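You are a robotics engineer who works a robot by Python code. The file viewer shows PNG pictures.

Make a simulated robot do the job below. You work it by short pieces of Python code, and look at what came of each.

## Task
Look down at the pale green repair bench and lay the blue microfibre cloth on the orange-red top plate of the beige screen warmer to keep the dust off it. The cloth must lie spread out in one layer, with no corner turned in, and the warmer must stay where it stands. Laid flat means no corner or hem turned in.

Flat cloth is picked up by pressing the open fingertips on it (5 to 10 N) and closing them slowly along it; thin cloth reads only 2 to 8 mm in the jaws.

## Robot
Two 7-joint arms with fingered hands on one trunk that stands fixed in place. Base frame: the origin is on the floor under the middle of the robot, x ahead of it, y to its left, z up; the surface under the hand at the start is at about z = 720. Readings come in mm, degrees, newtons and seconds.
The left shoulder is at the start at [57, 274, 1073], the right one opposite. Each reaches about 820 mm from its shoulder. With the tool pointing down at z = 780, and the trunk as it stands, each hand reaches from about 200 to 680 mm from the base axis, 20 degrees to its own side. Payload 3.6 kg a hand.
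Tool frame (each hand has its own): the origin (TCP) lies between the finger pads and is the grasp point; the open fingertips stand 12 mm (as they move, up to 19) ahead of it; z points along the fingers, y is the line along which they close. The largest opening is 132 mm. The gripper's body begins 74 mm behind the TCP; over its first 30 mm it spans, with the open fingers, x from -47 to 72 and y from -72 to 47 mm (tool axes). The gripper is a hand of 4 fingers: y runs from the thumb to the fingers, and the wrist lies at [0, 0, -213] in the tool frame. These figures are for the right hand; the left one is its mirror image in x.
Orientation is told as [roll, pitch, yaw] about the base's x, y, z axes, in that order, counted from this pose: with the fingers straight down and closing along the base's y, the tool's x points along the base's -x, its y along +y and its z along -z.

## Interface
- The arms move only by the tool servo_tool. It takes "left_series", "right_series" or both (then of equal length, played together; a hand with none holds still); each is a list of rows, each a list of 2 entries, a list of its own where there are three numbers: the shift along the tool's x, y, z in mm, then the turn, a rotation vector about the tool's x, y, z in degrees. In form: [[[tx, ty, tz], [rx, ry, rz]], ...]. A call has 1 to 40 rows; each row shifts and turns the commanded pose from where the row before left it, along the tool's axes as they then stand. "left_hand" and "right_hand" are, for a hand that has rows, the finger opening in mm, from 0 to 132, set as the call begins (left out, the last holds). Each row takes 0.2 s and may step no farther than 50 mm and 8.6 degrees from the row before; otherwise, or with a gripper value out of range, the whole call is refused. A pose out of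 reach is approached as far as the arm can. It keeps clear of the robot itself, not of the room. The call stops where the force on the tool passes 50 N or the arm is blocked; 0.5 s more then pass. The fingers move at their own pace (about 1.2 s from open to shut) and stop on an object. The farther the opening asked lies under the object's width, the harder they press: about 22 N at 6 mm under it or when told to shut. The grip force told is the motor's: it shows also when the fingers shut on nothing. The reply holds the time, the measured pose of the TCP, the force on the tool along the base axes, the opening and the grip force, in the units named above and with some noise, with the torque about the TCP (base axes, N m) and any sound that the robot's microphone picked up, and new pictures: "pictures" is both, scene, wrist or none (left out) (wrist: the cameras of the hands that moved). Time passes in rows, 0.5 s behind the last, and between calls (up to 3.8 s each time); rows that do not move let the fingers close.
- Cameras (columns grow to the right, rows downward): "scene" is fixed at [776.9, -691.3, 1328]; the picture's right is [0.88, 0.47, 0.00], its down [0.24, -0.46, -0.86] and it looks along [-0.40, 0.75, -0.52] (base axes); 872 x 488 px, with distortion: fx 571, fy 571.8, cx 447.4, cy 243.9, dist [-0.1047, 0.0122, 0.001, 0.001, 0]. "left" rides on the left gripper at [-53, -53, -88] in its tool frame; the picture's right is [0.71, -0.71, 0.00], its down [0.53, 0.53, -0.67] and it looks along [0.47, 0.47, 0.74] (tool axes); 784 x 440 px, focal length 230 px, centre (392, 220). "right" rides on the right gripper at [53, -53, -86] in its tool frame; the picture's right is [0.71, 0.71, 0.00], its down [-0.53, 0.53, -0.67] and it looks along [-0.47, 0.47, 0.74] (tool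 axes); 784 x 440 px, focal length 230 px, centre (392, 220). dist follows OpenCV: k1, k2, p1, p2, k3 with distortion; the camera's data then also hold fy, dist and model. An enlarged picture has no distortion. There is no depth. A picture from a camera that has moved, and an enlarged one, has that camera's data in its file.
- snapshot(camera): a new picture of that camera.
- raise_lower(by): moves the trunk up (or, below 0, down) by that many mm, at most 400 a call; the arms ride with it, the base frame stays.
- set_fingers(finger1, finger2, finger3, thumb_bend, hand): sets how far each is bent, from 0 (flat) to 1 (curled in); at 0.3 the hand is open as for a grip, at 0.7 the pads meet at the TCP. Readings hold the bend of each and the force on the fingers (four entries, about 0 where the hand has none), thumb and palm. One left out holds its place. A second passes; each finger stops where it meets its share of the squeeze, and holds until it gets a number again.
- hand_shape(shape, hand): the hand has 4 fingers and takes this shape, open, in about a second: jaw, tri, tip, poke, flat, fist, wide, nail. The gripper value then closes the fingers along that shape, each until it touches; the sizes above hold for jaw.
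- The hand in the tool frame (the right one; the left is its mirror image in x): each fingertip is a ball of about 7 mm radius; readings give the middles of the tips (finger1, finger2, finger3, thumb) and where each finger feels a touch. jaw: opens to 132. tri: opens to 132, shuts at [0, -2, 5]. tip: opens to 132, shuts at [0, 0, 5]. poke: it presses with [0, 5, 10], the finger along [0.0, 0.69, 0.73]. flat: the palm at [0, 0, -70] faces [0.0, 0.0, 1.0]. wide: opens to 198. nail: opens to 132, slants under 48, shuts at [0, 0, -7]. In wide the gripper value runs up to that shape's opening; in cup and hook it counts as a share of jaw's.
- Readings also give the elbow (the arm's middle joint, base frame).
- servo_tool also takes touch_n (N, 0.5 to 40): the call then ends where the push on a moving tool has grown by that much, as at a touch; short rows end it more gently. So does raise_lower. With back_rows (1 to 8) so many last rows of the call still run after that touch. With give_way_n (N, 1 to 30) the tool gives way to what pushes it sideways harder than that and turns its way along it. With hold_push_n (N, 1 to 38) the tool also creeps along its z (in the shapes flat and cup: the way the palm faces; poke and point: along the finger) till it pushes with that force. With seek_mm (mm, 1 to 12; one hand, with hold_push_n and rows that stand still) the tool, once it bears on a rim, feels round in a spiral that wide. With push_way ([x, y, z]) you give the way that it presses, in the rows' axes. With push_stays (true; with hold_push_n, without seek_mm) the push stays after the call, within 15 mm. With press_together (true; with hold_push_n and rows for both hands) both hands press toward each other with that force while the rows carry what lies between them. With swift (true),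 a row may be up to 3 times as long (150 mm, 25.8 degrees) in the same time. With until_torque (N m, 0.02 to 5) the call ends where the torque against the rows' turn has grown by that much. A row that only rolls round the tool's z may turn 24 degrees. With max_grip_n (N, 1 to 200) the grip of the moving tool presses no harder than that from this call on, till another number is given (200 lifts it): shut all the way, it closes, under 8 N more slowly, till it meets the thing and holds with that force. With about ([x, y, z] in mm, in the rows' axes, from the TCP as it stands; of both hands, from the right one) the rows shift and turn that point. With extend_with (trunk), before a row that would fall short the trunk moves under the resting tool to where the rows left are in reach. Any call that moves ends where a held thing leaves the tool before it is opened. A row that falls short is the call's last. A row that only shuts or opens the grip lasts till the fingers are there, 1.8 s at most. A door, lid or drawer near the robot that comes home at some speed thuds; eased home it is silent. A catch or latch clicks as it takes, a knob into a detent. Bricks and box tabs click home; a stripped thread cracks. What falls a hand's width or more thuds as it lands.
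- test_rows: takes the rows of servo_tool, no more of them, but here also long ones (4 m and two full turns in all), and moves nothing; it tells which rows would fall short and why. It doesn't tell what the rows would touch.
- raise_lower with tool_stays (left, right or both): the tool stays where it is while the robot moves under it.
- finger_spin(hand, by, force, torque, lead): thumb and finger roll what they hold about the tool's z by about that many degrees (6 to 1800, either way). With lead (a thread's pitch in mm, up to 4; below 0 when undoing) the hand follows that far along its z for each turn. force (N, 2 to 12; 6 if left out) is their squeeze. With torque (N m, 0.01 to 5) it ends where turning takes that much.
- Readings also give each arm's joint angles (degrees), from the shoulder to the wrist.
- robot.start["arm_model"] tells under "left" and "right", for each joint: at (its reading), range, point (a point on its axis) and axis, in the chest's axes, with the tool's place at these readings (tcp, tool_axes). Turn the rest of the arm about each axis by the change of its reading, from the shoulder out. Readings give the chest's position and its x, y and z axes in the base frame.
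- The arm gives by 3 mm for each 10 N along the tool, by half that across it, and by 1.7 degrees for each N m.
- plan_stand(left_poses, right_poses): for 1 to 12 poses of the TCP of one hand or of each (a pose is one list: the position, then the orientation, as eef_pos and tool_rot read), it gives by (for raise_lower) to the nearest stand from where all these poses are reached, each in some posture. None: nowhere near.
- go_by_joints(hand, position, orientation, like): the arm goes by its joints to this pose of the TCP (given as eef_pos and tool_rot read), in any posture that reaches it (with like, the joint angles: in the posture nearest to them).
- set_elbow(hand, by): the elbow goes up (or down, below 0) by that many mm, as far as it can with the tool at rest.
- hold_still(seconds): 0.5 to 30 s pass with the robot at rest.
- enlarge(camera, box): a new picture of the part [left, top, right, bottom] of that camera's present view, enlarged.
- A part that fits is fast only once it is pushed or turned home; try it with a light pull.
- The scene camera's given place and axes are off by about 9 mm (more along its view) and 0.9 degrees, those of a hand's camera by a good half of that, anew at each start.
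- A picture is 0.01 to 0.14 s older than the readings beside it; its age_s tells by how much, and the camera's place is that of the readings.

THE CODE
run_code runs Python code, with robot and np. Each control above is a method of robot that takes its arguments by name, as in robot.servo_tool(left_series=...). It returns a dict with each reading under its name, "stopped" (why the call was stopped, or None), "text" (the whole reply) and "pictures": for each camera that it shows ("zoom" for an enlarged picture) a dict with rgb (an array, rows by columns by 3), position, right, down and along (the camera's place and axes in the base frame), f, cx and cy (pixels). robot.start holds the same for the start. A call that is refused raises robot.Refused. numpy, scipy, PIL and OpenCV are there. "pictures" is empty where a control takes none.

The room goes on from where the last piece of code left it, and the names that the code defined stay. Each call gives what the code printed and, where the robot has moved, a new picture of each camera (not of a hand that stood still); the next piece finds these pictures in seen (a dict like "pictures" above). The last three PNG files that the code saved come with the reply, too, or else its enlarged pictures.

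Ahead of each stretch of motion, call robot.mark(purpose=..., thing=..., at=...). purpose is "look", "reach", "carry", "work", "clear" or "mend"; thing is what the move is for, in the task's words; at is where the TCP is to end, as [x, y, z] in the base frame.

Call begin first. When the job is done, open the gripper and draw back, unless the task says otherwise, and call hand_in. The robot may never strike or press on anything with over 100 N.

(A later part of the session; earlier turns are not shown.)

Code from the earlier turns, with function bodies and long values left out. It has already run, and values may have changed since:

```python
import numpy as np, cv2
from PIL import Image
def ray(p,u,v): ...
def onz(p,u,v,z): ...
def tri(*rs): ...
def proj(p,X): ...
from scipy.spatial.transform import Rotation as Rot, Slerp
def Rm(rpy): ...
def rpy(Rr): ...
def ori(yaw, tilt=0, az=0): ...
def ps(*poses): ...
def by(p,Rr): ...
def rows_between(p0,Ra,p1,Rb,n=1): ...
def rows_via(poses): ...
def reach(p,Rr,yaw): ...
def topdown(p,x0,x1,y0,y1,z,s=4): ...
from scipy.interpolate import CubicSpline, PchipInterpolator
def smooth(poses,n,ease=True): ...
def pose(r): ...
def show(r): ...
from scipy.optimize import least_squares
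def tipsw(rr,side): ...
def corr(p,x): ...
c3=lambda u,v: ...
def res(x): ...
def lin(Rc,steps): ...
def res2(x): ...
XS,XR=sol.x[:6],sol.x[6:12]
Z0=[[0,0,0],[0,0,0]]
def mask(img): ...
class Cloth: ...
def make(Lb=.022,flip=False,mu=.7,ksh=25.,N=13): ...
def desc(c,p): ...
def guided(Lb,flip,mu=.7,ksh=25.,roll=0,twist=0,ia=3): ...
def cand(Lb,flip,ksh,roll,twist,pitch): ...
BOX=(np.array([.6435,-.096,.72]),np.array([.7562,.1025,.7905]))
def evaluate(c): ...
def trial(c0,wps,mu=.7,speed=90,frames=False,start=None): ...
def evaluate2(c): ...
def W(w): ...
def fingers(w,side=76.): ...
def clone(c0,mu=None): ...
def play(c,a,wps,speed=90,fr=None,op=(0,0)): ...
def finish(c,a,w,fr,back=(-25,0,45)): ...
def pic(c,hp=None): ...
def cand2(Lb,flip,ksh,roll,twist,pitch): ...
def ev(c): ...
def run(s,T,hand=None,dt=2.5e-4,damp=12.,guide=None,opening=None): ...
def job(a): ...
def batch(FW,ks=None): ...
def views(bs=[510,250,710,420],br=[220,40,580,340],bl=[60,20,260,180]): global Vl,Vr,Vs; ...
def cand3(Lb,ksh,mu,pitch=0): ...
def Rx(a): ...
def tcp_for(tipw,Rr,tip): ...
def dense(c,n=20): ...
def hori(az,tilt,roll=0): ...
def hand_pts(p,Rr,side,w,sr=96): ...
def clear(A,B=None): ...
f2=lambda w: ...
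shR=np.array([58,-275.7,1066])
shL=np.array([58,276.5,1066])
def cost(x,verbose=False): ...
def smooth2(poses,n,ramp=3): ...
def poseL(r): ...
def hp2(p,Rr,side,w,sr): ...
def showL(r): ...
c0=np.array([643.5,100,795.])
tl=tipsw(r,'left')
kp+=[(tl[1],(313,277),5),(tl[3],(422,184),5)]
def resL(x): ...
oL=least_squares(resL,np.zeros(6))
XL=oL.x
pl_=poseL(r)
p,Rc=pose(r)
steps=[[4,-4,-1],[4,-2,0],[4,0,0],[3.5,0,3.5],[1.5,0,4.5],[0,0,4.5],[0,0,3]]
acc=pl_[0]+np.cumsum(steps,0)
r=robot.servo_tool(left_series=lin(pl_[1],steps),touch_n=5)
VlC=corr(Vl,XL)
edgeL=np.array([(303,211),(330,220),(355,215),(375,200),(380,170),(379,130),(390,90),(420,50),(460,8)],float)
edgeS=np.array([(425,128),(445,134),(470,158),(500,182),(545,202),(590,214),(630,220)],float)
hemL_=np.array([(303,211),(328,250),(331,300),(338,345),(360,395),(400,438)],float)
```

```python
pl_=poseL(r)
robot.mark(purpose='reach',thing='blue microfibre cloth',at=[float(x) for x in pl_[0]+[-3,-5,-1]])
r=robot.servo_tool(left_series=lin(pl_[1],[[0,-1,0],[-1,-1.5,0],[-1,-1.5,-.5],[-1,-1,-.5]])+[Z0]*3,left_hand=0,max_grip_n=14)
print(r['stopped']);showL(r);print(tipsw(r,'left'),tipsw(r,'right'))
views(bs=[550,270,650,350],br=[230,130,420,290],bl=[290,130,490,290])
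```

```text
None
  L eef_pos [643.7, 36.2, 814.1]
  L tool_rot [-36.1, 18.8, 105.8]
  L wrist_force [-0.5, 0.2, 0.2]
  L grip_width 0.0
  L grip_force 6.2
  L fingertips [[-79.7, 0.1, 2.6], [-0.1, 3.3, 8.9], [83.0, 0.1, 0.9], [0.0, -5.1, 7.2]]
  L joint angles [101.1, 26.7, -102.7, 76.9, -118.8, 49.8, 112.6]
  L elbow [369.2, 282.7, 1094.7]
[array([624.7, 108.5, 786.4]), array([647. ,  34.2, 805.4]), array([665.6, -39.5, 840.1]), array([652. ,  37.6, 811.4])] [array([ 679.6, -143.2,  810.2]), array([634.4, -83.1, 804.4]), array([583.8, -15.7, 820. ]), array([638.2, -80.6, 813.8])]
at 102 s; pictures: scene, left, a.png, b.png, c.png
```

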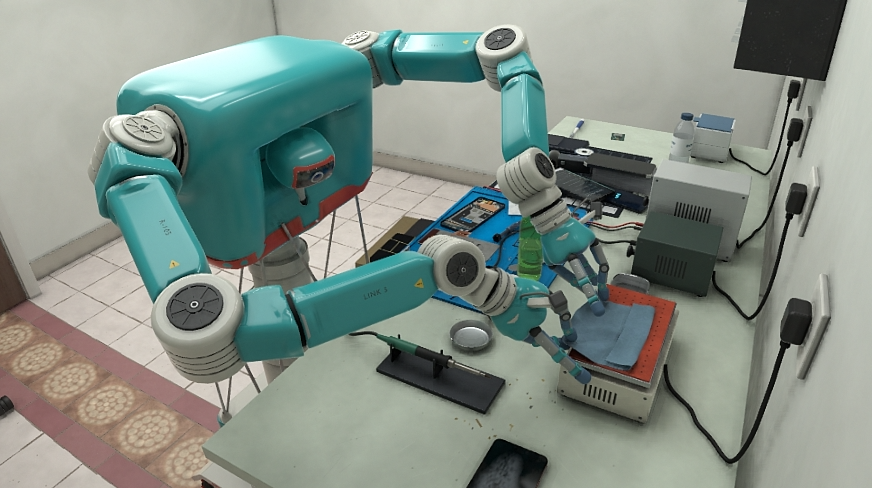

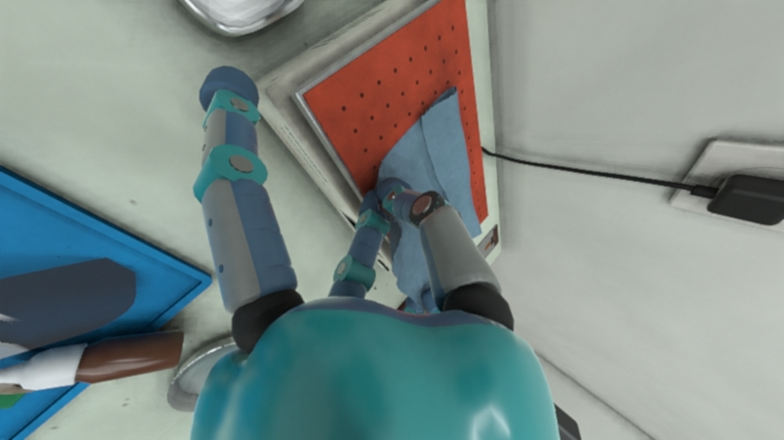

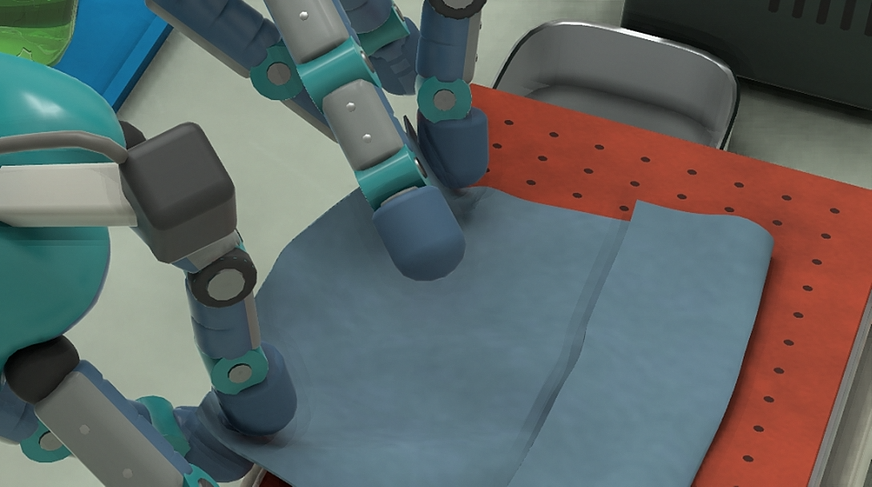

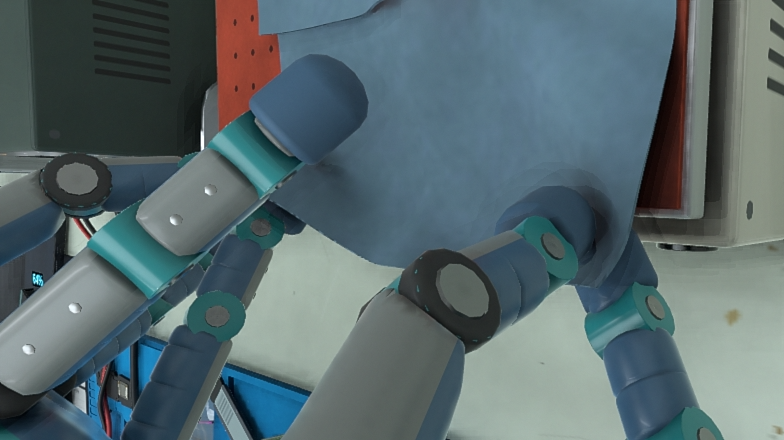

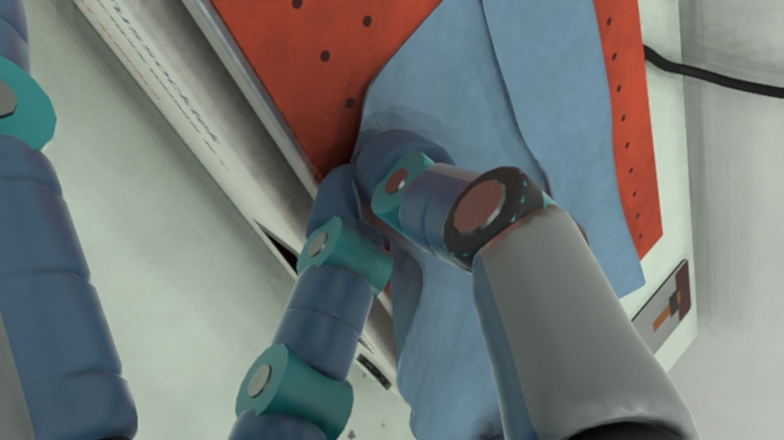

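```python
# model check
def sim2(Lb,mu,path):
    c=Cloth(N=13,Lb=Lb,mu=mu,ksh=12.);u=c.uv[:,0];v=c.uv[:,1];h=c.h
    x=np.where(u<=9*h+1e-6,.626+u,.626+9*h-(u-9*h)+.003);z=np.where(u<=9*h+1e-6,.7935,.803)
    c.X=np.c_[x,v-.012,z];c.box=BOX;c.anch=None;c.run(.5)
    c.pin=np.array([13+1,13+11]);c.loc=np.array([[0,-.0612,0],[0,.0612,0]]);a=c.X[c.pin].mean(0)*1000;fr=[pic(c)[30:270]];side=[]
    for b in path:
        b=np.array(b,float);T=max(.1,np.linalg.norm(b-a)/80)
        c.run(round(T,2)+1e-6,hand=lambda t:(a*(1-t)+b*t,np.eye(3)),damp=8);a=b;side.append(c.X.reshape(13,13,3)[[6,9,12],6][:,[0,2]].ravel()*1000);fr.append(pic(c)[30:270])
    c.pin=np.zeros(0,int);c.run(.6);fr.append(pic(c)[30:270])
    return c,np.hstack(fr),side
path=[(643,-20,809),(700,-10,880),(750,-2,935),(772,1,942),(772,1,915),(700,1,875),(655,1,825),(637,1,803)]
ims=[]
for Lb,mu in ((.011,1.3),(.015,1.3)):
    c,im,side=sim2(Lb,mu,path);print(ev(c));print(np.array(side));ims.append(im)
im=np.vstack(ims);Image.fromarray(im).resize((int(im.shape[1]*.6),int(im.shape[0]*.6))).save('a.png')
p,Rc=pose(r);pl_=poseL(r)
cR=np.array([.2,3,7.7]);cL=np.array([0,-1,8.])
best=[]
for azR in (20,28,36):
 for tR in (50,58):
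  for roR in (-5,5,15):
   for azL in (-8,-15):
    for tL_ in (48,56):
     for roL in (-35,-25):
        A_,B_=hori(azR,tR,roR),hori(azL,tL_,roL);m=[];reach_=[]
        for z_ in (942,915):
            pa,pb=tcp_for([772,-61,z_],A_,cR),tcp_for([772,63,z_],B_,cL)
            m+=clear(hand_pts(pa,A_,'right',0,80),hand_pts(pb,B_,'left',0,80))[:1]
            reach_+=[np.linalg.norm(pa-213*A_[:,2]-shR),np.linalg.norm(pb-213*B_[:,2]-shL)]
        if max(reach_)<588: best.append((sorted(m)[0],round(max(reach_)),azR,tR,roR,azL,tL_,roL))
best.sort(key=lambda a:-a[0][0])
for b in best[:10]: print(b)
```

```text
(0.0, 0.85, 0.75, 1.0, 714.0, 1.0)
[[700.4 793.5 737.3 793.5 703.5 801.7]
 [708.7 816.7 735.  793.5 714.1 823.7]
 [745.2 871.5 747.3 834.5 751.7 797.8]
 [765.4 878.8 766.  841.8 762.1 805.1]
 [778.7 851.7 776.5 814.8 772.8 778. ]
 [720.9 815.2 752.2 797.4 769.4 766.1]
 [710.1 794.  747.1 794.7 769.2 769.7]
 [706.  793.5 743.3 793.6 771.  774.3]]
(0.0, 0.89, 0.75, 2.0, 715.0, 1.0)
[[700.7 793.5 737.6 793.6 703.7 801.7]
 [709.1 817.  735.  793.5 716.9 821.7]
 [745.7 871.6 747.  834.6 749.4 797.7]
 [767.1 878.8 767.1 841.8 760.5 805.4]
 [776.7 851.7 775.9 814.8 772.2 778. ]
 [721.6 815.8 753.1 797.5 770.5 765.8]
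 [710.9 795.1 747.8 795.  774.6 772.2]
 [705.6 793.5 742.8 793.6 773.7 777.2]]
((28.7, 'R', 'side+1', 'wall'), 581, 36, 58, -5, -15, 48, -35)
((28.7, 'R', 'side+1', 'wall'), 574, 36, 58, -5, -15, 56, -35)
((28.0, 'RL', 'th', 'side+1'), 574, 36, 58, -5, -8, 56, -25)
((27.6, 'RL', 'th', 'side+1'), 583, 36, 58, -5, -8, 48, -25)
((27.3, 'RL', 'side-1', 'side+1'), 581, 36, 58, 5, -15, 48, -35)
((26.7, 'RL', 'side-1', 'side+1'), 574, 36, 58, -5, -15, 56, -25)
((26.3, 'RL', 'th', 'side+1'), 581, 36, 58, -5, -15, 48, -25)
((25.0, 'RL', 'side-1', 'f2'), 583, 28, 50, -5, -15, 56, -35)
((25.0, 'RL', 'side-1', 'f2'), 574, 36, 58, -5, -8, 56, -35)
((24.9, 'RL', 'side-1', 'f2'), 583, 28, 50, -5, -8, 48, -25)
at 102 s; pictures: a.png
```

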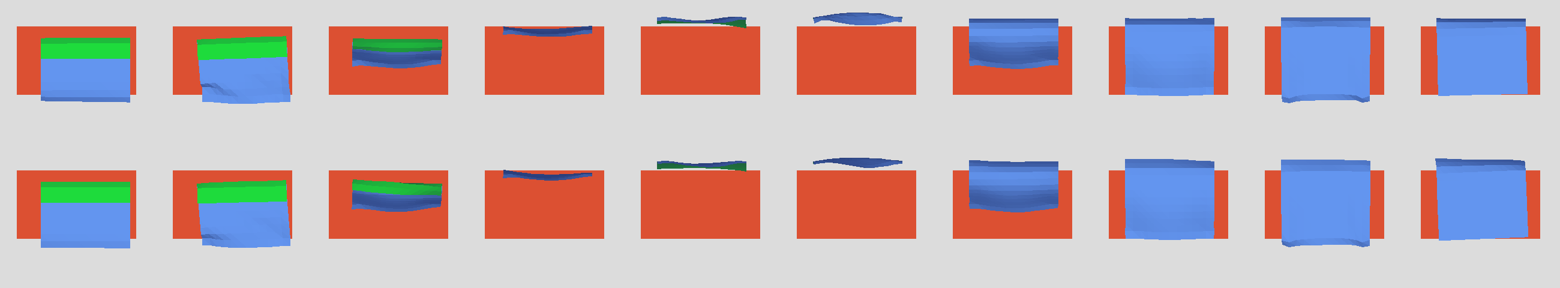

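```python
def two(wps,n,ramp=3,start=None):
    # wps: (x,ymid,z,spacing,dx,oriR,oriL) for the two pinch points
    A=[pose(r)];B=[poseL(r)]
    for x,y,z_,s_,dx,oR,oL in wps:
        A.append((tcp_for([x-dx/2,y-s_/2,z_],hori(*oR),cR),hori(*oR)));B.append((tcp_for([x+dx/2,y+s_/2,z_],hori(*oL),cL),hori(*oL)))
    d=[max(np.linalg.norm((A[i+1][0]+B[i+1][0]-A[i][0]-B[i][0])/2),1) for i in range(len(A)-1)];t=np.r_[0,np.cumsum(d)];t/=t[-1]
    k=np.arange(1,n+1);v=np.minimum(1,np.minimum(k,k[::-1])/(ramp+1.));u=np.clip(np.r_[0,np.cumsum(v)]/v.sum(),0,1);out=[]
    for P_ in (A,B):
        cs=PchipInterpolator(t,np.array([a for a,_ in P_]));sl=Slerp(t,Rot.from_matrix([b for _,b in P_]));out.append([(cs(s_),sl(s_).as_matrix()) for s_ in u])
    sp=[np.linalg.norm(a[0]+a[1]@cR-b[0]-b[1]@cL) for a,b in zip(*out)]
    cl=sorted(c for a,b in zip(*out) for c in clear(hand_pts(*a,'right',0,80),hand_pts(*b,'left',0,80)) if c[2] not in('f2tip','thtip','f2','th') or c[1]=='RL')
    print('spacing',np.round([min(sp),max(sp),sp[-1]],1),cl[:3],[c for c in cl if c[1]=='RL'][:1])
    return rows_via(out[0]),rows_via(out[1])
up=[(655,-20,830,121,9,(38,51,3),(-8,41,-30)),(700,-10,882,122,4,(36,54,1),(-9,45,-29)),(748,-2,934,123,0,(34,56,0),(-10,49,-27)),(772,1,944,123,0,(34,57,0),(-10,51,-27))]
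rowsR,rowsL=two(up,17)
tt=robot.test_rows(right_series=rowsR,left_series=rowsL)['text'];print(tt)
if tt.startswith('every'):
    robot.mark(purpose='carry',thing='blue microfibre cloth',at=[767,-64,949])
    r=robot.servo_tool(right_series=rowsR,left_series=rowsL)
    show(r);showL(r);p,Rc=pose(r);pl_=poseL(r);print(p+Rc@cR,pl_[0]+pl_[1]@cL)
    views(bs=[590,200,780,400],br=[200,80,560,400],bl=[260,80,600,400])
```

```text
spacing [118.5 123.  123. ] [(0.3, 'L', 'side-1', 'body'), (1.6, 'L', 'side-1', 'body'), (3.4, 'L', 'side-1', 'plate')] [(20.4, 'RL', 'side-1', 'f2')]
every row is in reach
left fingertips at the last pose, as now bent (base frame): [[758.0, 137.0, 919.0], [770.0, 62.0, 939.0], [777.0, -12.0, 976.0], [775.0, 65.0, 947.0]]
right fingertips at the last pose, as now bent (base frame): [[813.0, -124.0, 950.0], [771.0, -61.0, 940.0], [721.0, 7.0, 952.0], [774.0, -60.0, 950.0]]
stopped None t 108.3
  eef_pos [769.3, -62.6, 951.2]
  tool_rot [-57.2, 0.2, 124.1]
  wrist_force [0.7, 0.2, 0.6]
  wrist_torque [0.0, 0.03, 0.02]
  grip_width 0.0
  grip_force 13.6
  finger forces [0.0, 0.0, 0.0, 0.0, 0.0, 0.0]
  fingertips [[75.2, 0.2, 4.5], [0.4, 8.0, 9.0], [-84.5, -0.2, -0.3], [0.1, -2.1, 6.4]]
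  joint angles [112.7, 25.4, -130.5, 47.4, -2.3, 14.7, -36.3]
  elbow [358.1, -264.5, 1148.7]
  L eef_pos [765.5, 63.0, 947.5]
  L tool_rot [-47.5, 20.7, 98.0]
  L wrist_force [0.5, 0.6, -0.5]
  L grip_width 0.0
  L grip_force 6.3
  L fingertips [[-75.3, 0.5, 4.2], [-0.2, 5.7, 8.9], [76.2, 0.1, 4.3], [0.1, -4.1, 7.2]]
  L joint angles [104.3, 23.7, -95.5, 46.6, -103.7, 41.8, 76.8]
  L elbow [368.5, 259.7, 1110.2]
[773.4 -60.1 944.5] [772.2  62.3 943.1]
at 108 s; pictures: scene, right, left, a.png, b.png, c.png
```

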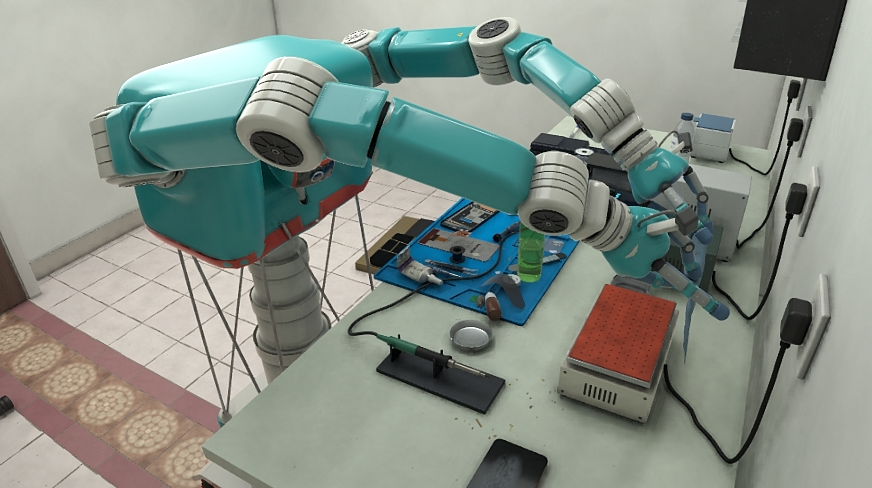

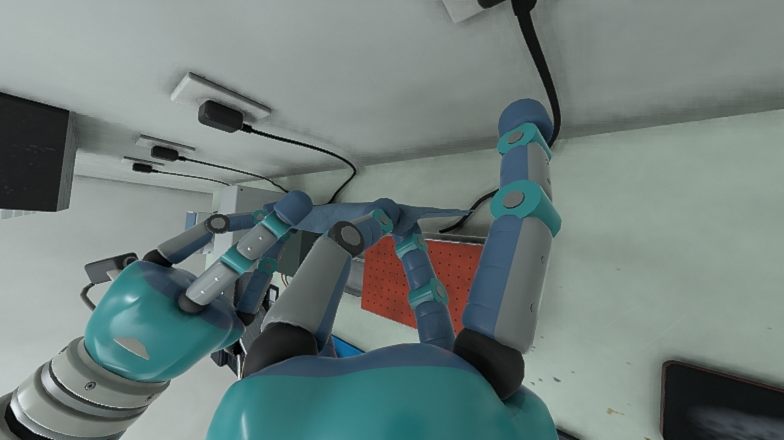

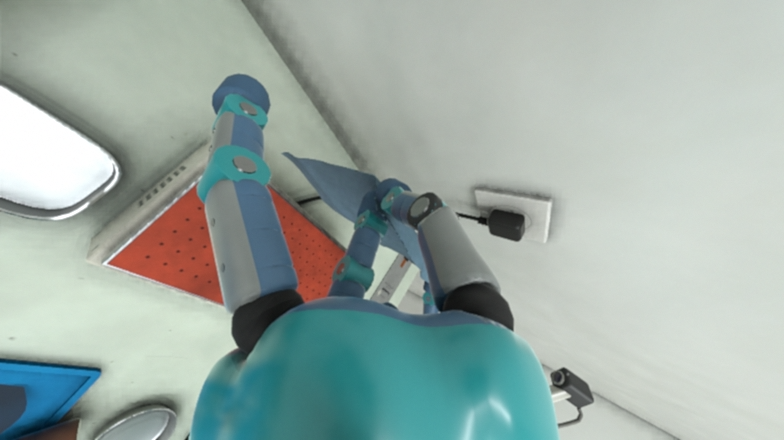

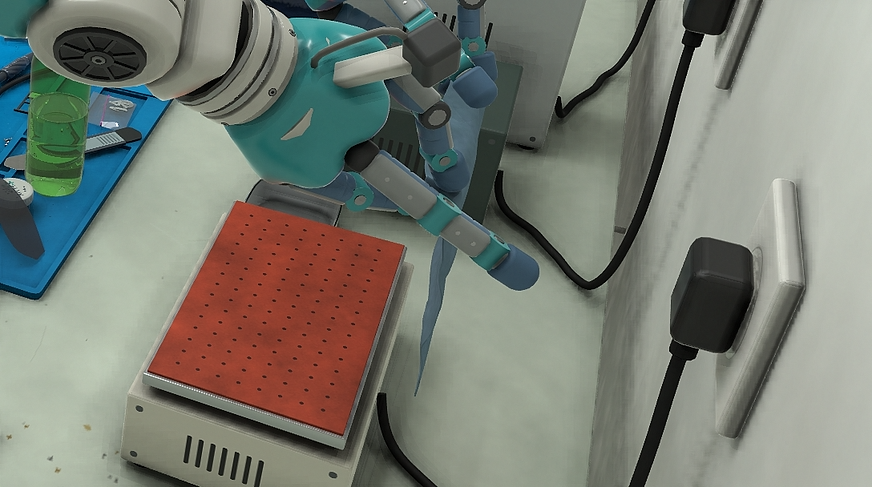

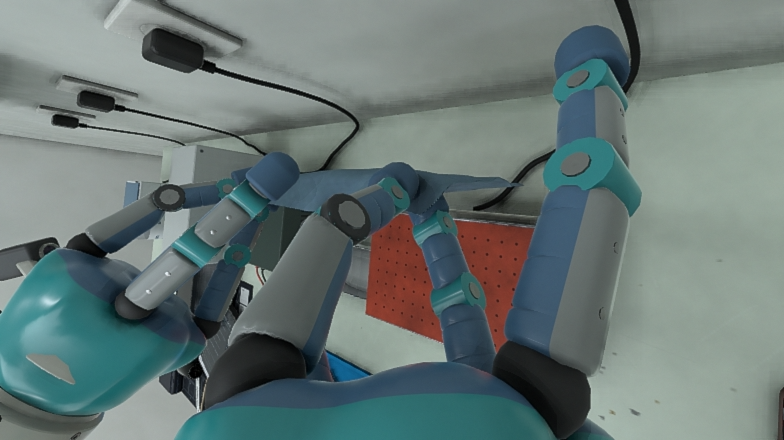

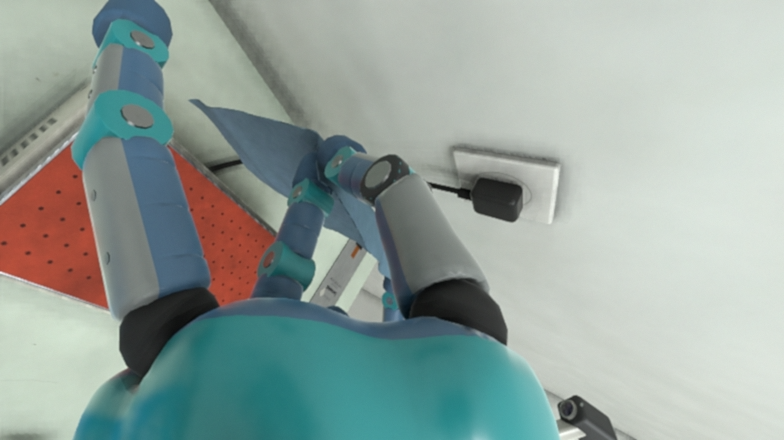

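```python
VlC=corr(Vl,XL)
print('FR',tri(ray(Vs,416,396),ray(Vr,520,185)))
o,d=ray(VlC,190,100)
for y in (70,74,78): print('FL',o+d*(y-o[1])/d[1])
for z_ in (808,812,816): print('FL',onz(VlC,190,100,z_))
print([onz(Vs,*uv,795) for uv in [(147,370),(343,436),(405,246),(236,202)]],[onz(Vs,*uv,793.5) for uv in [(345,440),(408,245)]])
print(r['text'].split('right_elbow')[1])
```

```text
FR (array([785.9, -66.9, 811.5]), [0.2749068430810927, 0.27490684308113333])
FL [790.  70. 794.]
FL [786.4  74.  806.2]
FL [782.9  78.  818.4]
FL [785.9  74.6 808. ]
FL [784.8  75.9 812. ]
FL [783.6  77.2 816. ]
[array([643.2, -97. , 795. ]), array([755.8, -98.6, 795. ]), array([757. ,  97.2, 795. ]), array([644.7,  96.2, 795. ])] [array([757.3, -99.5, 793.5]), array([758.5, 101.4, 793.5])]
: [358.1, -264.5, 1148.7]
left joints allow a turn about the tool's z of: [250.0, -100.0]
right joints allow a turn about the tool's z of: [230.0, -170.0]
trunk travel left (down, up): [-318.0, 357.0]
chest position: [17.0, -1.4, 1042.4]
chest axes: [[0.9965, 0.0, -0.083], [0.0, 1.0, 0.0], [0.083, 0.0, 0.9965]]
at 108 s; pictures: none, as the robot has not moved
```

```python
dn=[(768,-1,922,123,0,(34,56,0),(-10,50,-27)),(750,-1,913,123,0,(34,55,0),(-10,49,-27)),(700,-1,897,123,0,(35,53,1),(-9,46,-28)),(668,-1,866,123,0,(36,52,2),(-9,43,-29)),(650,-1,832,123,0,(37,51,3),(-8,41,-30)),(642,-1,811,123,0,(38,50,3),(-8,40,-30))]
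rowsR,rowsL=two(dn,22,ramp=4)
tt=robot.test_rows(right_series=rowsR,left_series=rowsL)['text'];print(tt)
if tt.startswith('every'):
    robot.mark(purpose='carry',thing='blue microfibre cloth',at=[638,-66,817])
    r=robot.servo_tool(right_series=rowsR,left_series=rowsL)
    show(r);showL(r);p,Rc=pose(r);pl_=poseL(r);print(p+Rc@cR,pl_[0]+pl_[1]@cL)
    views(bs=[540,260,710,400],br=[200,0,560,290],bl=[280,20,580,320])
```

```text
spacing [122.4 123.  123. ] [(21.4, 'L', 'side-1', 'body'), (21.7, 'L', 'side-1', 'body'), (22.6, 'L', 'side-1', 'body')] [(23.7, 'RL', 'side-1', 'side+1')]
every row is in reach
left fingertips at the last pose, as now bent (base frame): [[621.0, 131.0, 789.0], [639.0, 60.0, 807.0], [659.0, -7.0, 838.0], [645.0, 64.0, 813.0]]
right fingertips at the last pose, as now bent (base frame): [[684.0, -124.0, 813.0], [639.0, -64.0, 807.0], [588.0, 4.0, 823.0], [642.0, -62.0, 817.0]]
stopped None t 113.6
  eef_pos [636.5, -64.5, 818.7]
  tool_rot [-50.2, -2.6, 125.7]
  wrist_force [-0.4, -1.0, 0.1]
  wrist_torque [0.0, 0.02, -0.02]
  grip_width 0.0
  grip_force 14.7
  finger forces [0.0, 0.0, 0.1, 0.1, 0.0, 0.0]
  fingertips [[75.2, 0.2, 4.5], [-0.1, 7.5, 9.9], [-84.5, -0.2, -0.3], [0.1, -2.1, 6.4]]
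  joint angles [115.4, 33.3, -133.8, 88.2, -4.8, -11.4, -35.2]
  elbow [353.0, -305.3, 1160.8]
  L eef_pos [638.6, 62.7, 817.0]
  L tool_rot [-36.2, 18.8, 105.6]
  L wrist_force [-0.2, -0.1, 0.7]
  L grip_width 0.0
  L grip_force 6.3
  L fingertips [[-75.3, 0.5, 4.2], [0.2, 4.1, 9.4], [76.2, 0.1, 4.3], [0.1, -4.1, 7.2]]
  L joint angles [103.2, 32.3, -104.4, 83.5, -119.3, 49.1, 114.2]
  L elbow [369.4, 309.3, 1104.6]
[639.7 -62.1 811.5] [644.4  62.4 811.4]
at 114 s; pictures: scene, right, left, a.png, b.png, c.png
```

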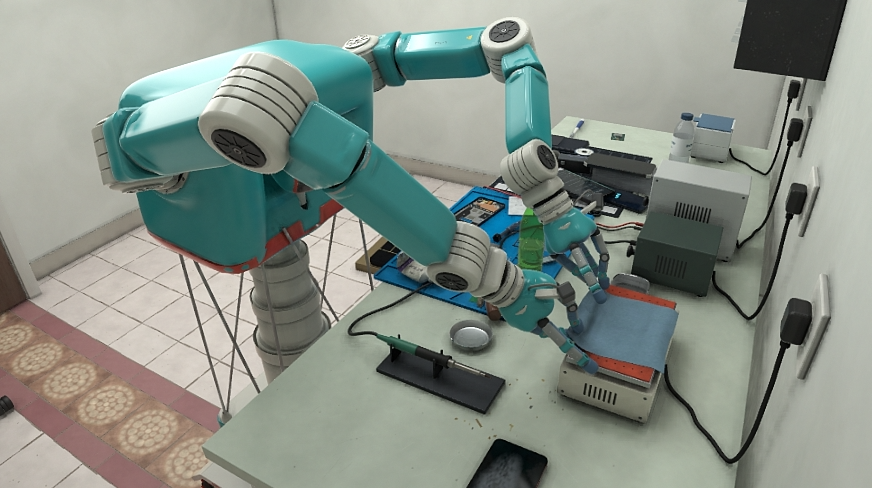

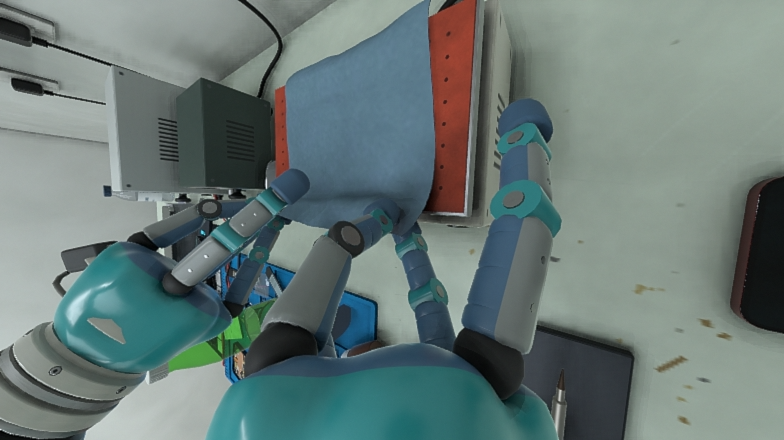

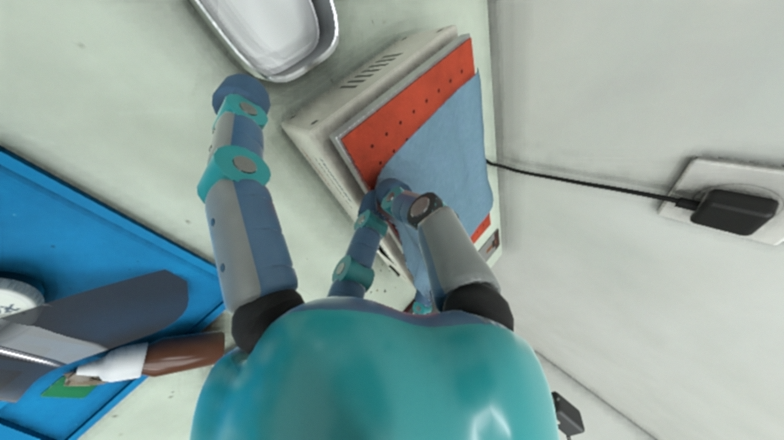

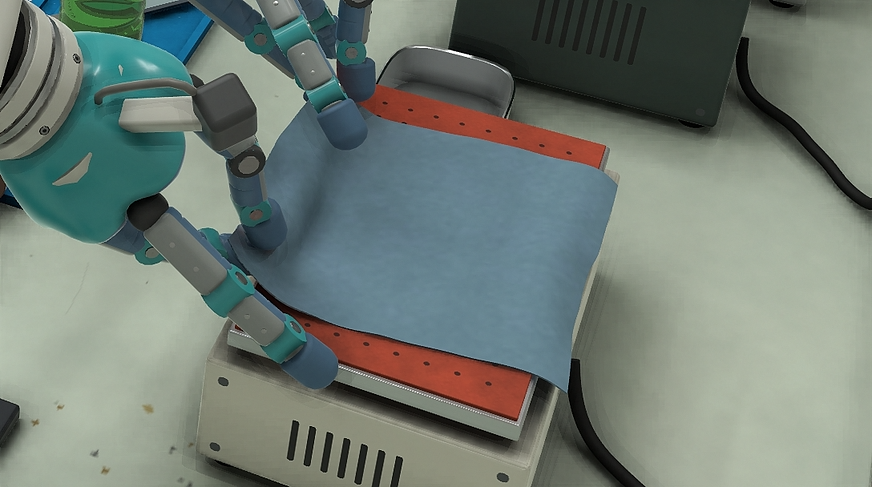

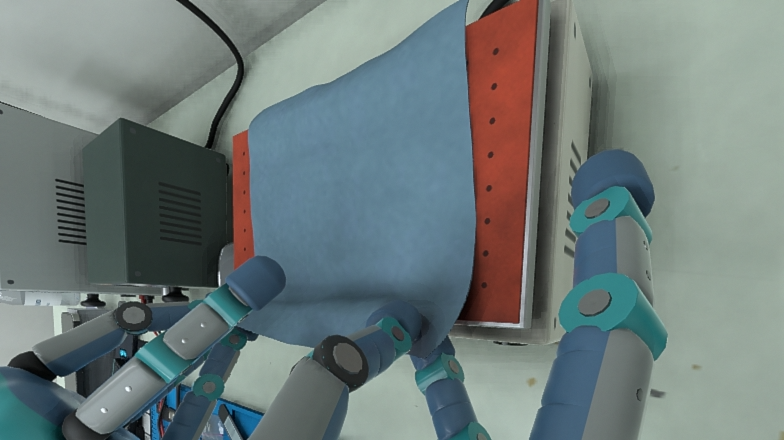

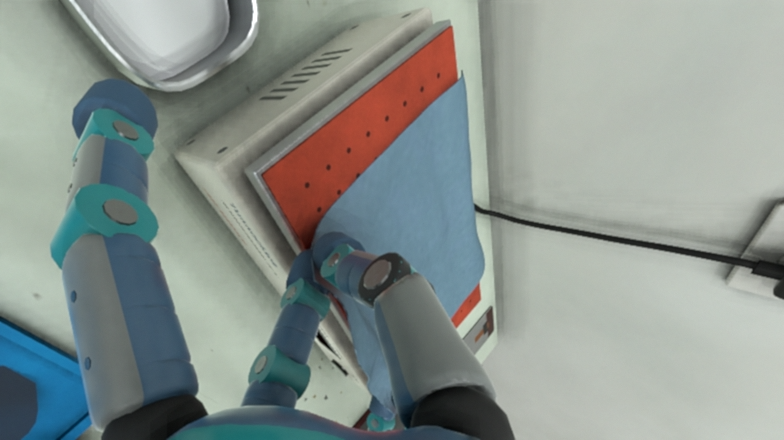

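```python
VlC=corr(Vl,XL);Gr=corr(seen['right'],XR)
print('FR',tri(ray(Vs,567,393),ray(Gr,430,-3)))
print('FL',tri(ray(Vs,618,183),ray(VlC,462,70)))
print([onz(Vs,*uv,796) for uv in [(533,373),(400,338),(600,167),(450,133)]])
Image.fromarray(topdown(Vs,600,800,-110,120,796,3)).save('a.png')
```

```text
FR (array([769.4, -70.6, 790.8]), [0.7365241950872818, 0.7365241950873639])
FL (array([765.5,  77.2, 790.6]), [0.4623216751488106, 0.46232167514903005])
[array([756. , -70.2, 796. ]), array([704.8, -74.3, 796. ]), array([756.9,  78.6, 796. ]), array([691.2,  73.6, 796. ])]
at 114 s; pictures: a.png
```

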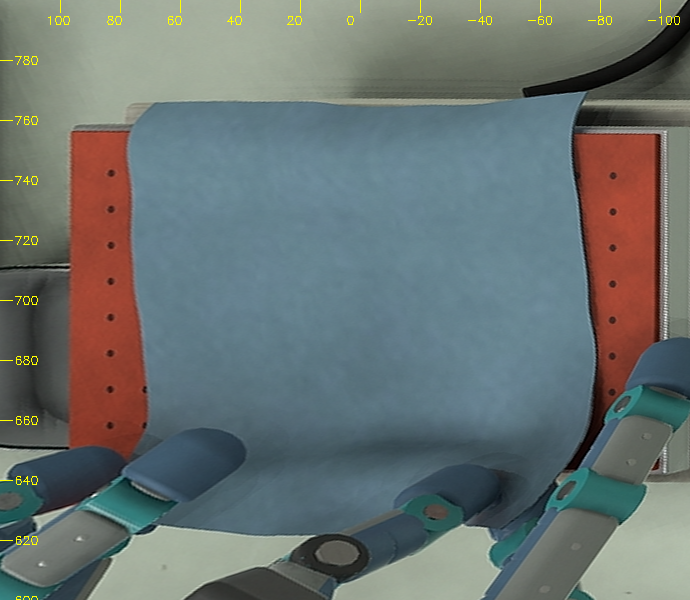

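```python
p,Rc=pose(r);pl_=poseL(r)
wR=[(p,Rc),(p+[-10,-2,0],Rc),(p+[-32,-10,2],Rc),(p+[-55,-40,45],hori(36,47,3)),(np.array([555,-170,935.]),hori(30,40,3))]
wL=[pl_,(pl_[0]+[-10,1,0],pl_[1]),(pl_[0]+[-32,4,2],pl_[1]),(pl_[0]+[-45,18,55],hori(-8,38,-30)),(np.array([585,115,965.]),hori(-8,33,-30))]
a1,pa=smooth2(wR[:3],5,ramp=1);b1,pb=smooth2(wL[:3],5,ramp=1)
a2,pa2=smooth2(wR[2:],9,ramp=2);b2,pb2=smooth2(wL[2:],9,ramp=2)
rowsR=[Z0]*3+a1+a2;rowsL=[Z0]*3+b1+b2
print(sorted(c for a,b in zip(pa+pa2,pb+pb2) for c in clear(hand_pts(*a,'right',50),hand_pts(*b,'left',50)))[:8])
print(sorted(c for a,b in zip(pa+pa2,pb+pb2) for c in clear(hand_pts(*a,'right',50),hand_pts(*b,'left',50)) if c[1]=='RL' or c[3] in('cap','bottle','iron'))[:4])
print(robot.test_rows(right_series=rowsR,left_series=rowsL)['text'])
```

```text
[(8.9, 'RL', 'th', 'side+1'), (9.4, 'R', 'f2', 'iron'), (9.5, 'R', 'f2', 'iron'), (9.8, 'R', 'f2', 'iron'), (9.8, 'R', 'f2', 'iron'), (10.0, 'R', 'f2tip', 'body'), (10.0, 'RL', 'th', 'side+1'), (10.8, 'R', 'f2', 'iron')]
[(8.9, 'RL', 'th', 'side+1'), (9.4, 'R', 'f2', 'iron'), (9.5, 'R', 'f2', 'iron'), (9.8, 'R', 'f2', 'iron')]
every row is in reach
left fingertips at the last pose, as now bent (base frame): [[564.0, 183.0, 941.0], [585.0, 112.0, 955.0], [608.0, 45.0, 982.0], [591.0, 116.0, 960.0]]
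right fingertips at the last pose, as now bent (base frame): [[594.0, -235.0, 931.0], [557.0, -170.0, 924.0], [517.0, -95.0, 939.0], [562.0, -168.0, 933.0]]
at 114 s; pictures: scene
```

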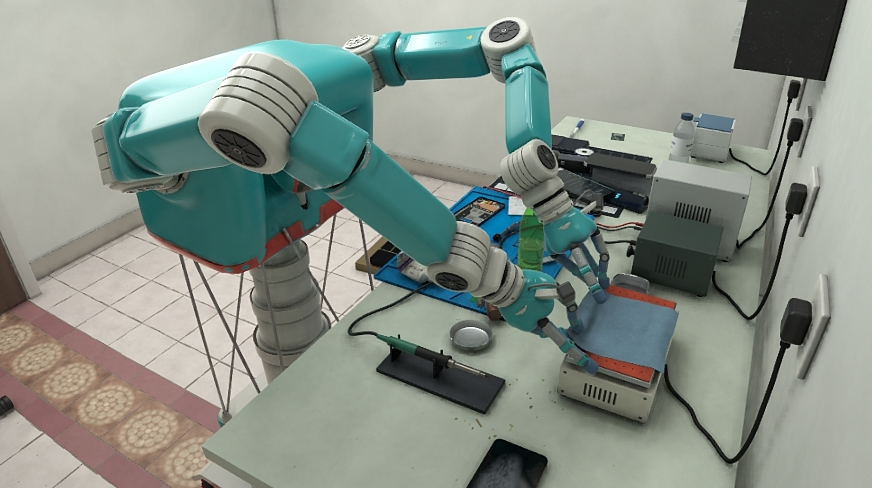

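```python
robot.mark(purpose='clear',thing='blue microfibre cloth',at=[555,-170,935])
r=robot.servo_tool(right_series=rowsR,left_series=rowsL,right_hand=38,left_hand=38)
show(r);showL(r)
views(bs=[540,260,710,420],br=[230,30,530,290],bl=[290,40,530,280])
```

```text
stopped None t 118.3
  eef_pos [556.0, -170.8, 936.1]
  tool_rot [-39.6, -2.0, 118.0]
  wrist_force [-1.0, -0.2, -0.3]
  wrist_torque [-0.02, -0.02, -0.04]
  grip_width 38.4
  grip_force 0.0
  finger forces [0.0, 0.0, 0.0, 0.0, 0.1, 0.0]
  fingertips [[96.1, -0.3, -9.0], [0.8, 25.9, 4.7], [-92.2, 0.0, -5.7], [-0.4, -25.3, 5.5]]
  joint angles [143.0, 50.7, -146.8, 111.1, 96.7, -8.6, -128.4]
  elbow [256.9, -367.2, 1288.5]
  L eef_pos [583.8, 114.5, 963.1]
  L tool_rot [-29.4, 15.7, 107.9]
  L wrist_force [-0.3, 0.2, 0.5]
  L grip_width 37.8
  L grip_force 0.0
  L fingertips [[-95.7, 0.2, -9.3], [0.0, 26.1, 5.7], [95.8, -0.6, -8.7], [-0.1, -26.4, 6.3]]
  L joint angles [117.7, 49.8, -98.5, 97.3, -94.7, 60.5, 98.3]
  L elbow [321.8, 373.5, 1201.1]
at 118 s; pictures: scene, right, left, a.png, b.png, c.png
```

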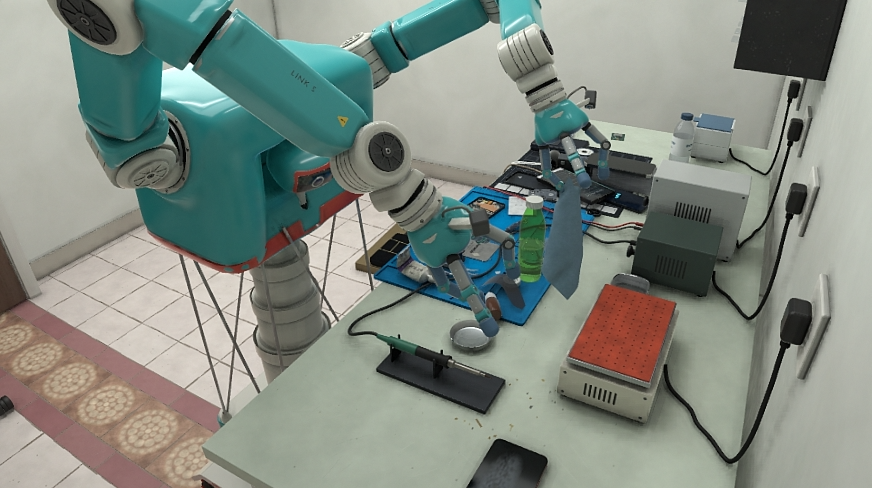

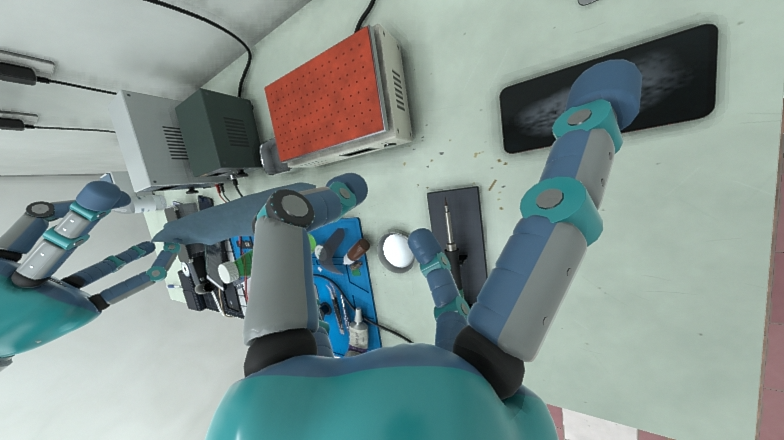

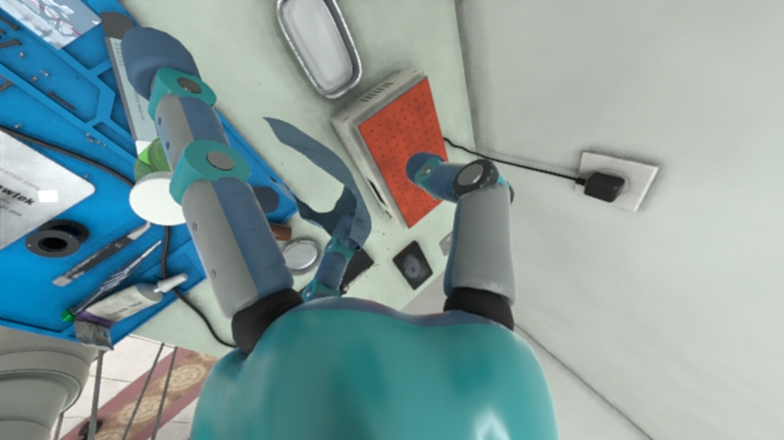

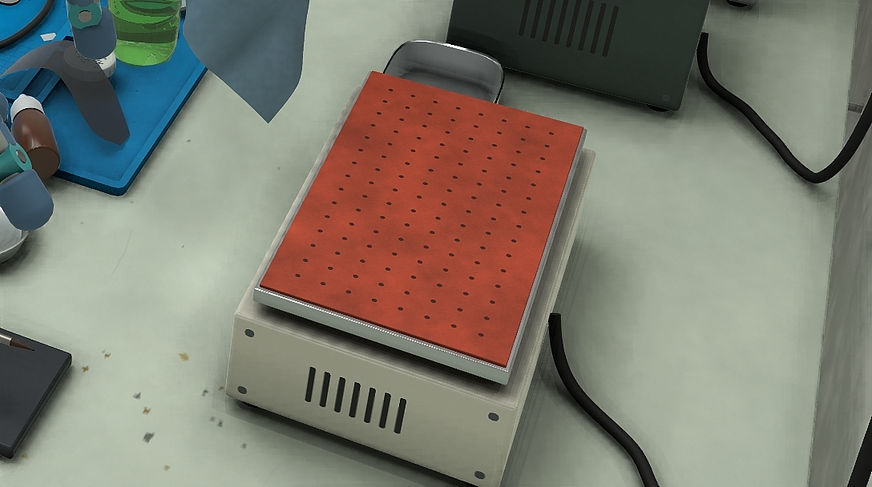

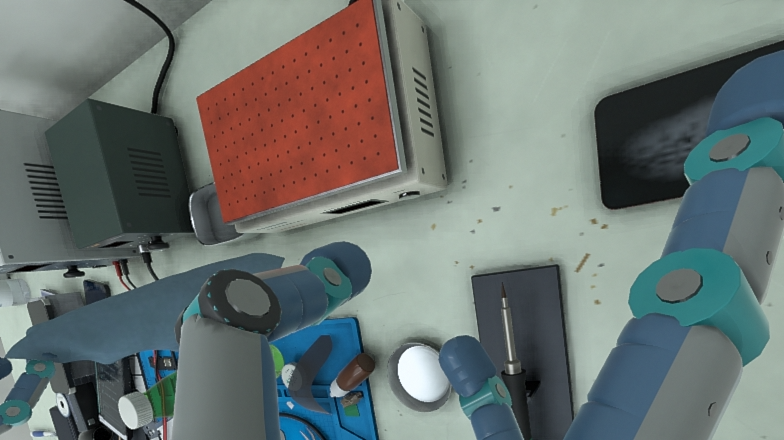

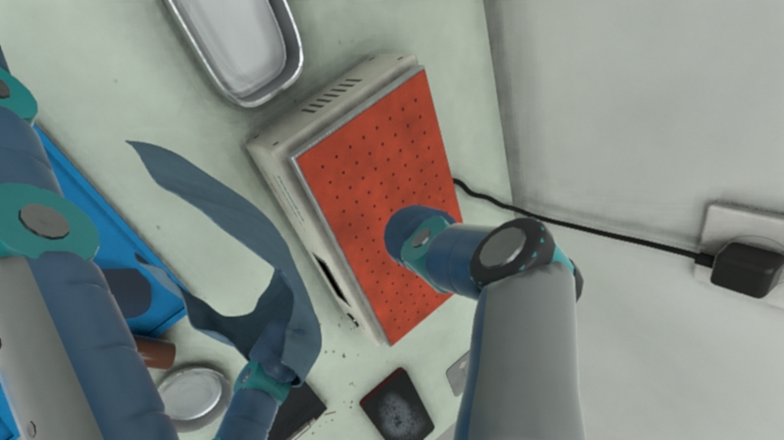

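```python
Js=corr(robot.enlarge(camera='scene',box=[515,160,625,305])['pictures']['zoom'],XS)
Jl=corr(robot.enlarge(camera='left',box=[300,195,400,275])['pictures']['zoom'],XL)
Jr=corr(robot.enlarge(camera='right',box=[120,200,230,290])['pictures']['zoom'],XR)
for n,v in zip('abc',(Js,Jl,Jr)): Image.fromarray(v['rgb']).save(n+'.png')
print(r['left_finger forces'],tipsw(r,'left'))
```

```text
[0.1, 0.1, 0.0, 0.1, 0.0, 0.0] [array([550.3, 202.8, 944.9]), array([566.3, 103.8, 946. ]), array([607.9,  27.6, 996.6]), array([608. , 124.5, 970.3])]
at 122 s; pictures: a.png, b.png, c.png
```

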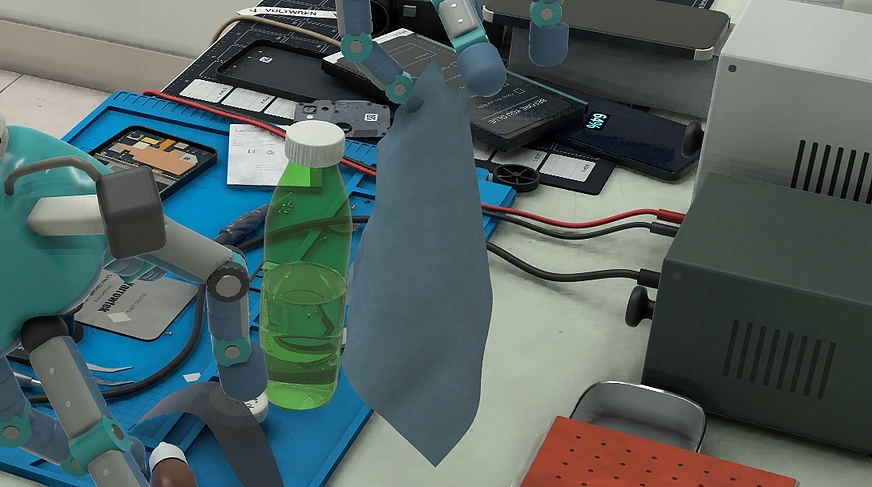

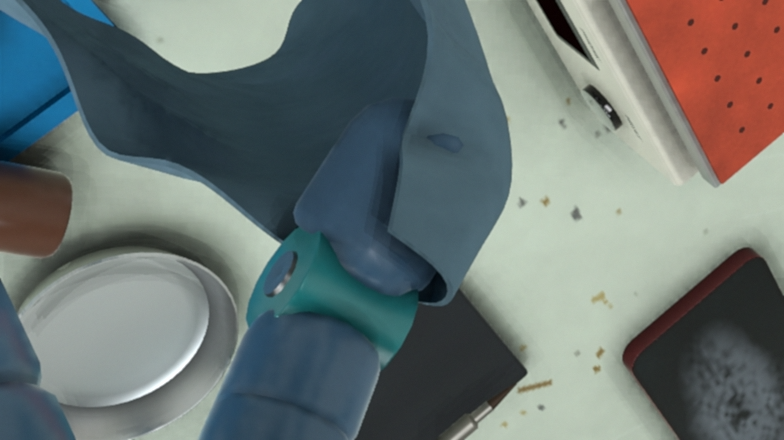

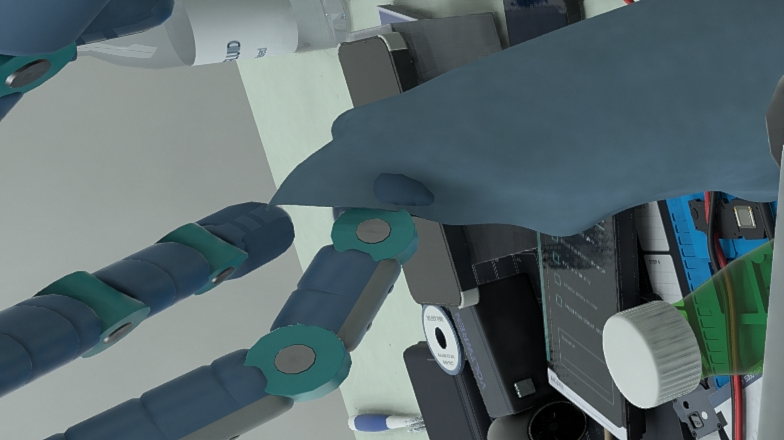

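```python
Kl=corr(robot.enlarge(camera='left',box=[240,100,400,270])['pictures']['zoom'],XL)
Kr=corr(robot.enlarge(camera='right',box=[140,160,340,270])['pictures']['zoom'],XR)
Ks=corr(robot.enlarge(camera='scene',box=[520,220,610,305])['pictures']['zoom'],XS)
for n,v in zip('abc',(Ks,Kl,Kr)): Image.fromarray(v['rgb']).save(n+'.png')
```

```text
at 126 s; pictures: a.png, b.png, c.png
```

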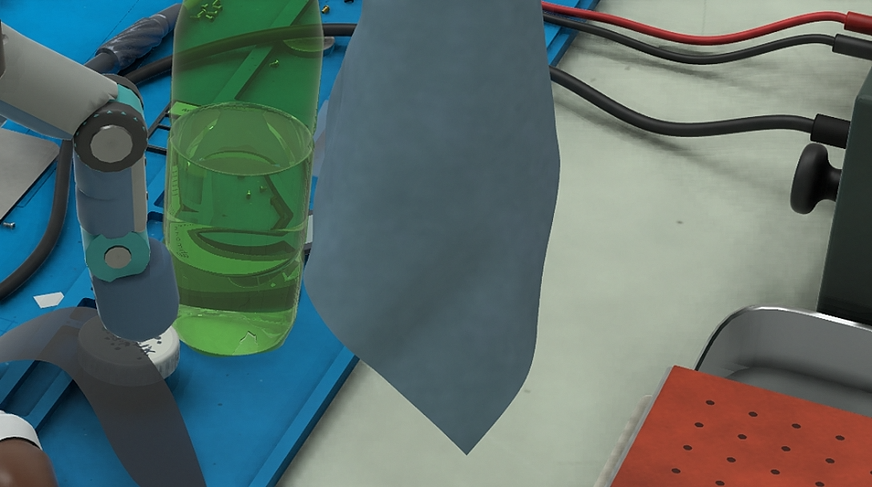

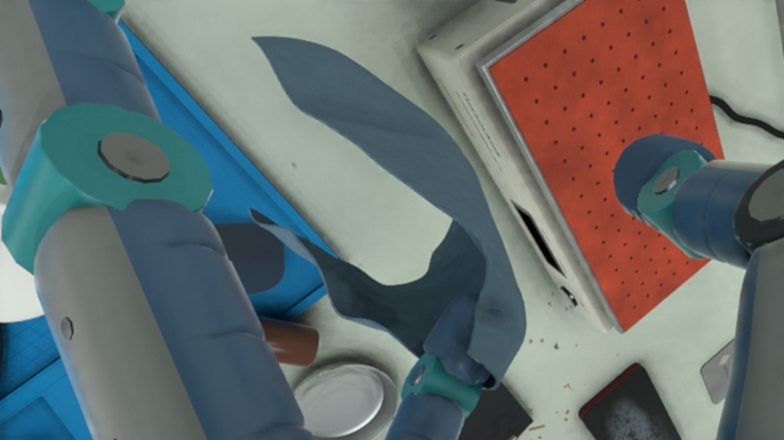

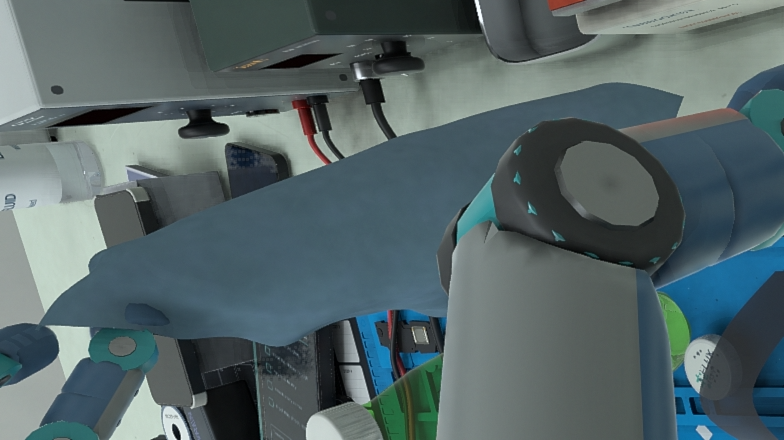

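```python
S0=robot.snapshot(camera='scene')['pictures']['scene']
L0=robot.snapshot(camera='left')['pictures']['left']
R0=robot.snapshot(camera='right')['pictures']['right']
for n,v in zip('abc',(S0,L0,R0)): Image.fromarray(v['rgb']).resize((v['rgb'].shape[1]*3//2,v['rgb'].shape[0]*3//2),Image.LANCZOS).save(n+'.png')
print(XS,XR,XL)
```

```text
[  3.   -4.7 -10.6  -0.   -0.5   0.6] [  1.8  -1.4 -12.3   0.2   0.1   0.3] [  2.5   4.7 -12.5   0.1   0.2   0.1]
at 128 s; pictures: a.png, b.png, c.png
```

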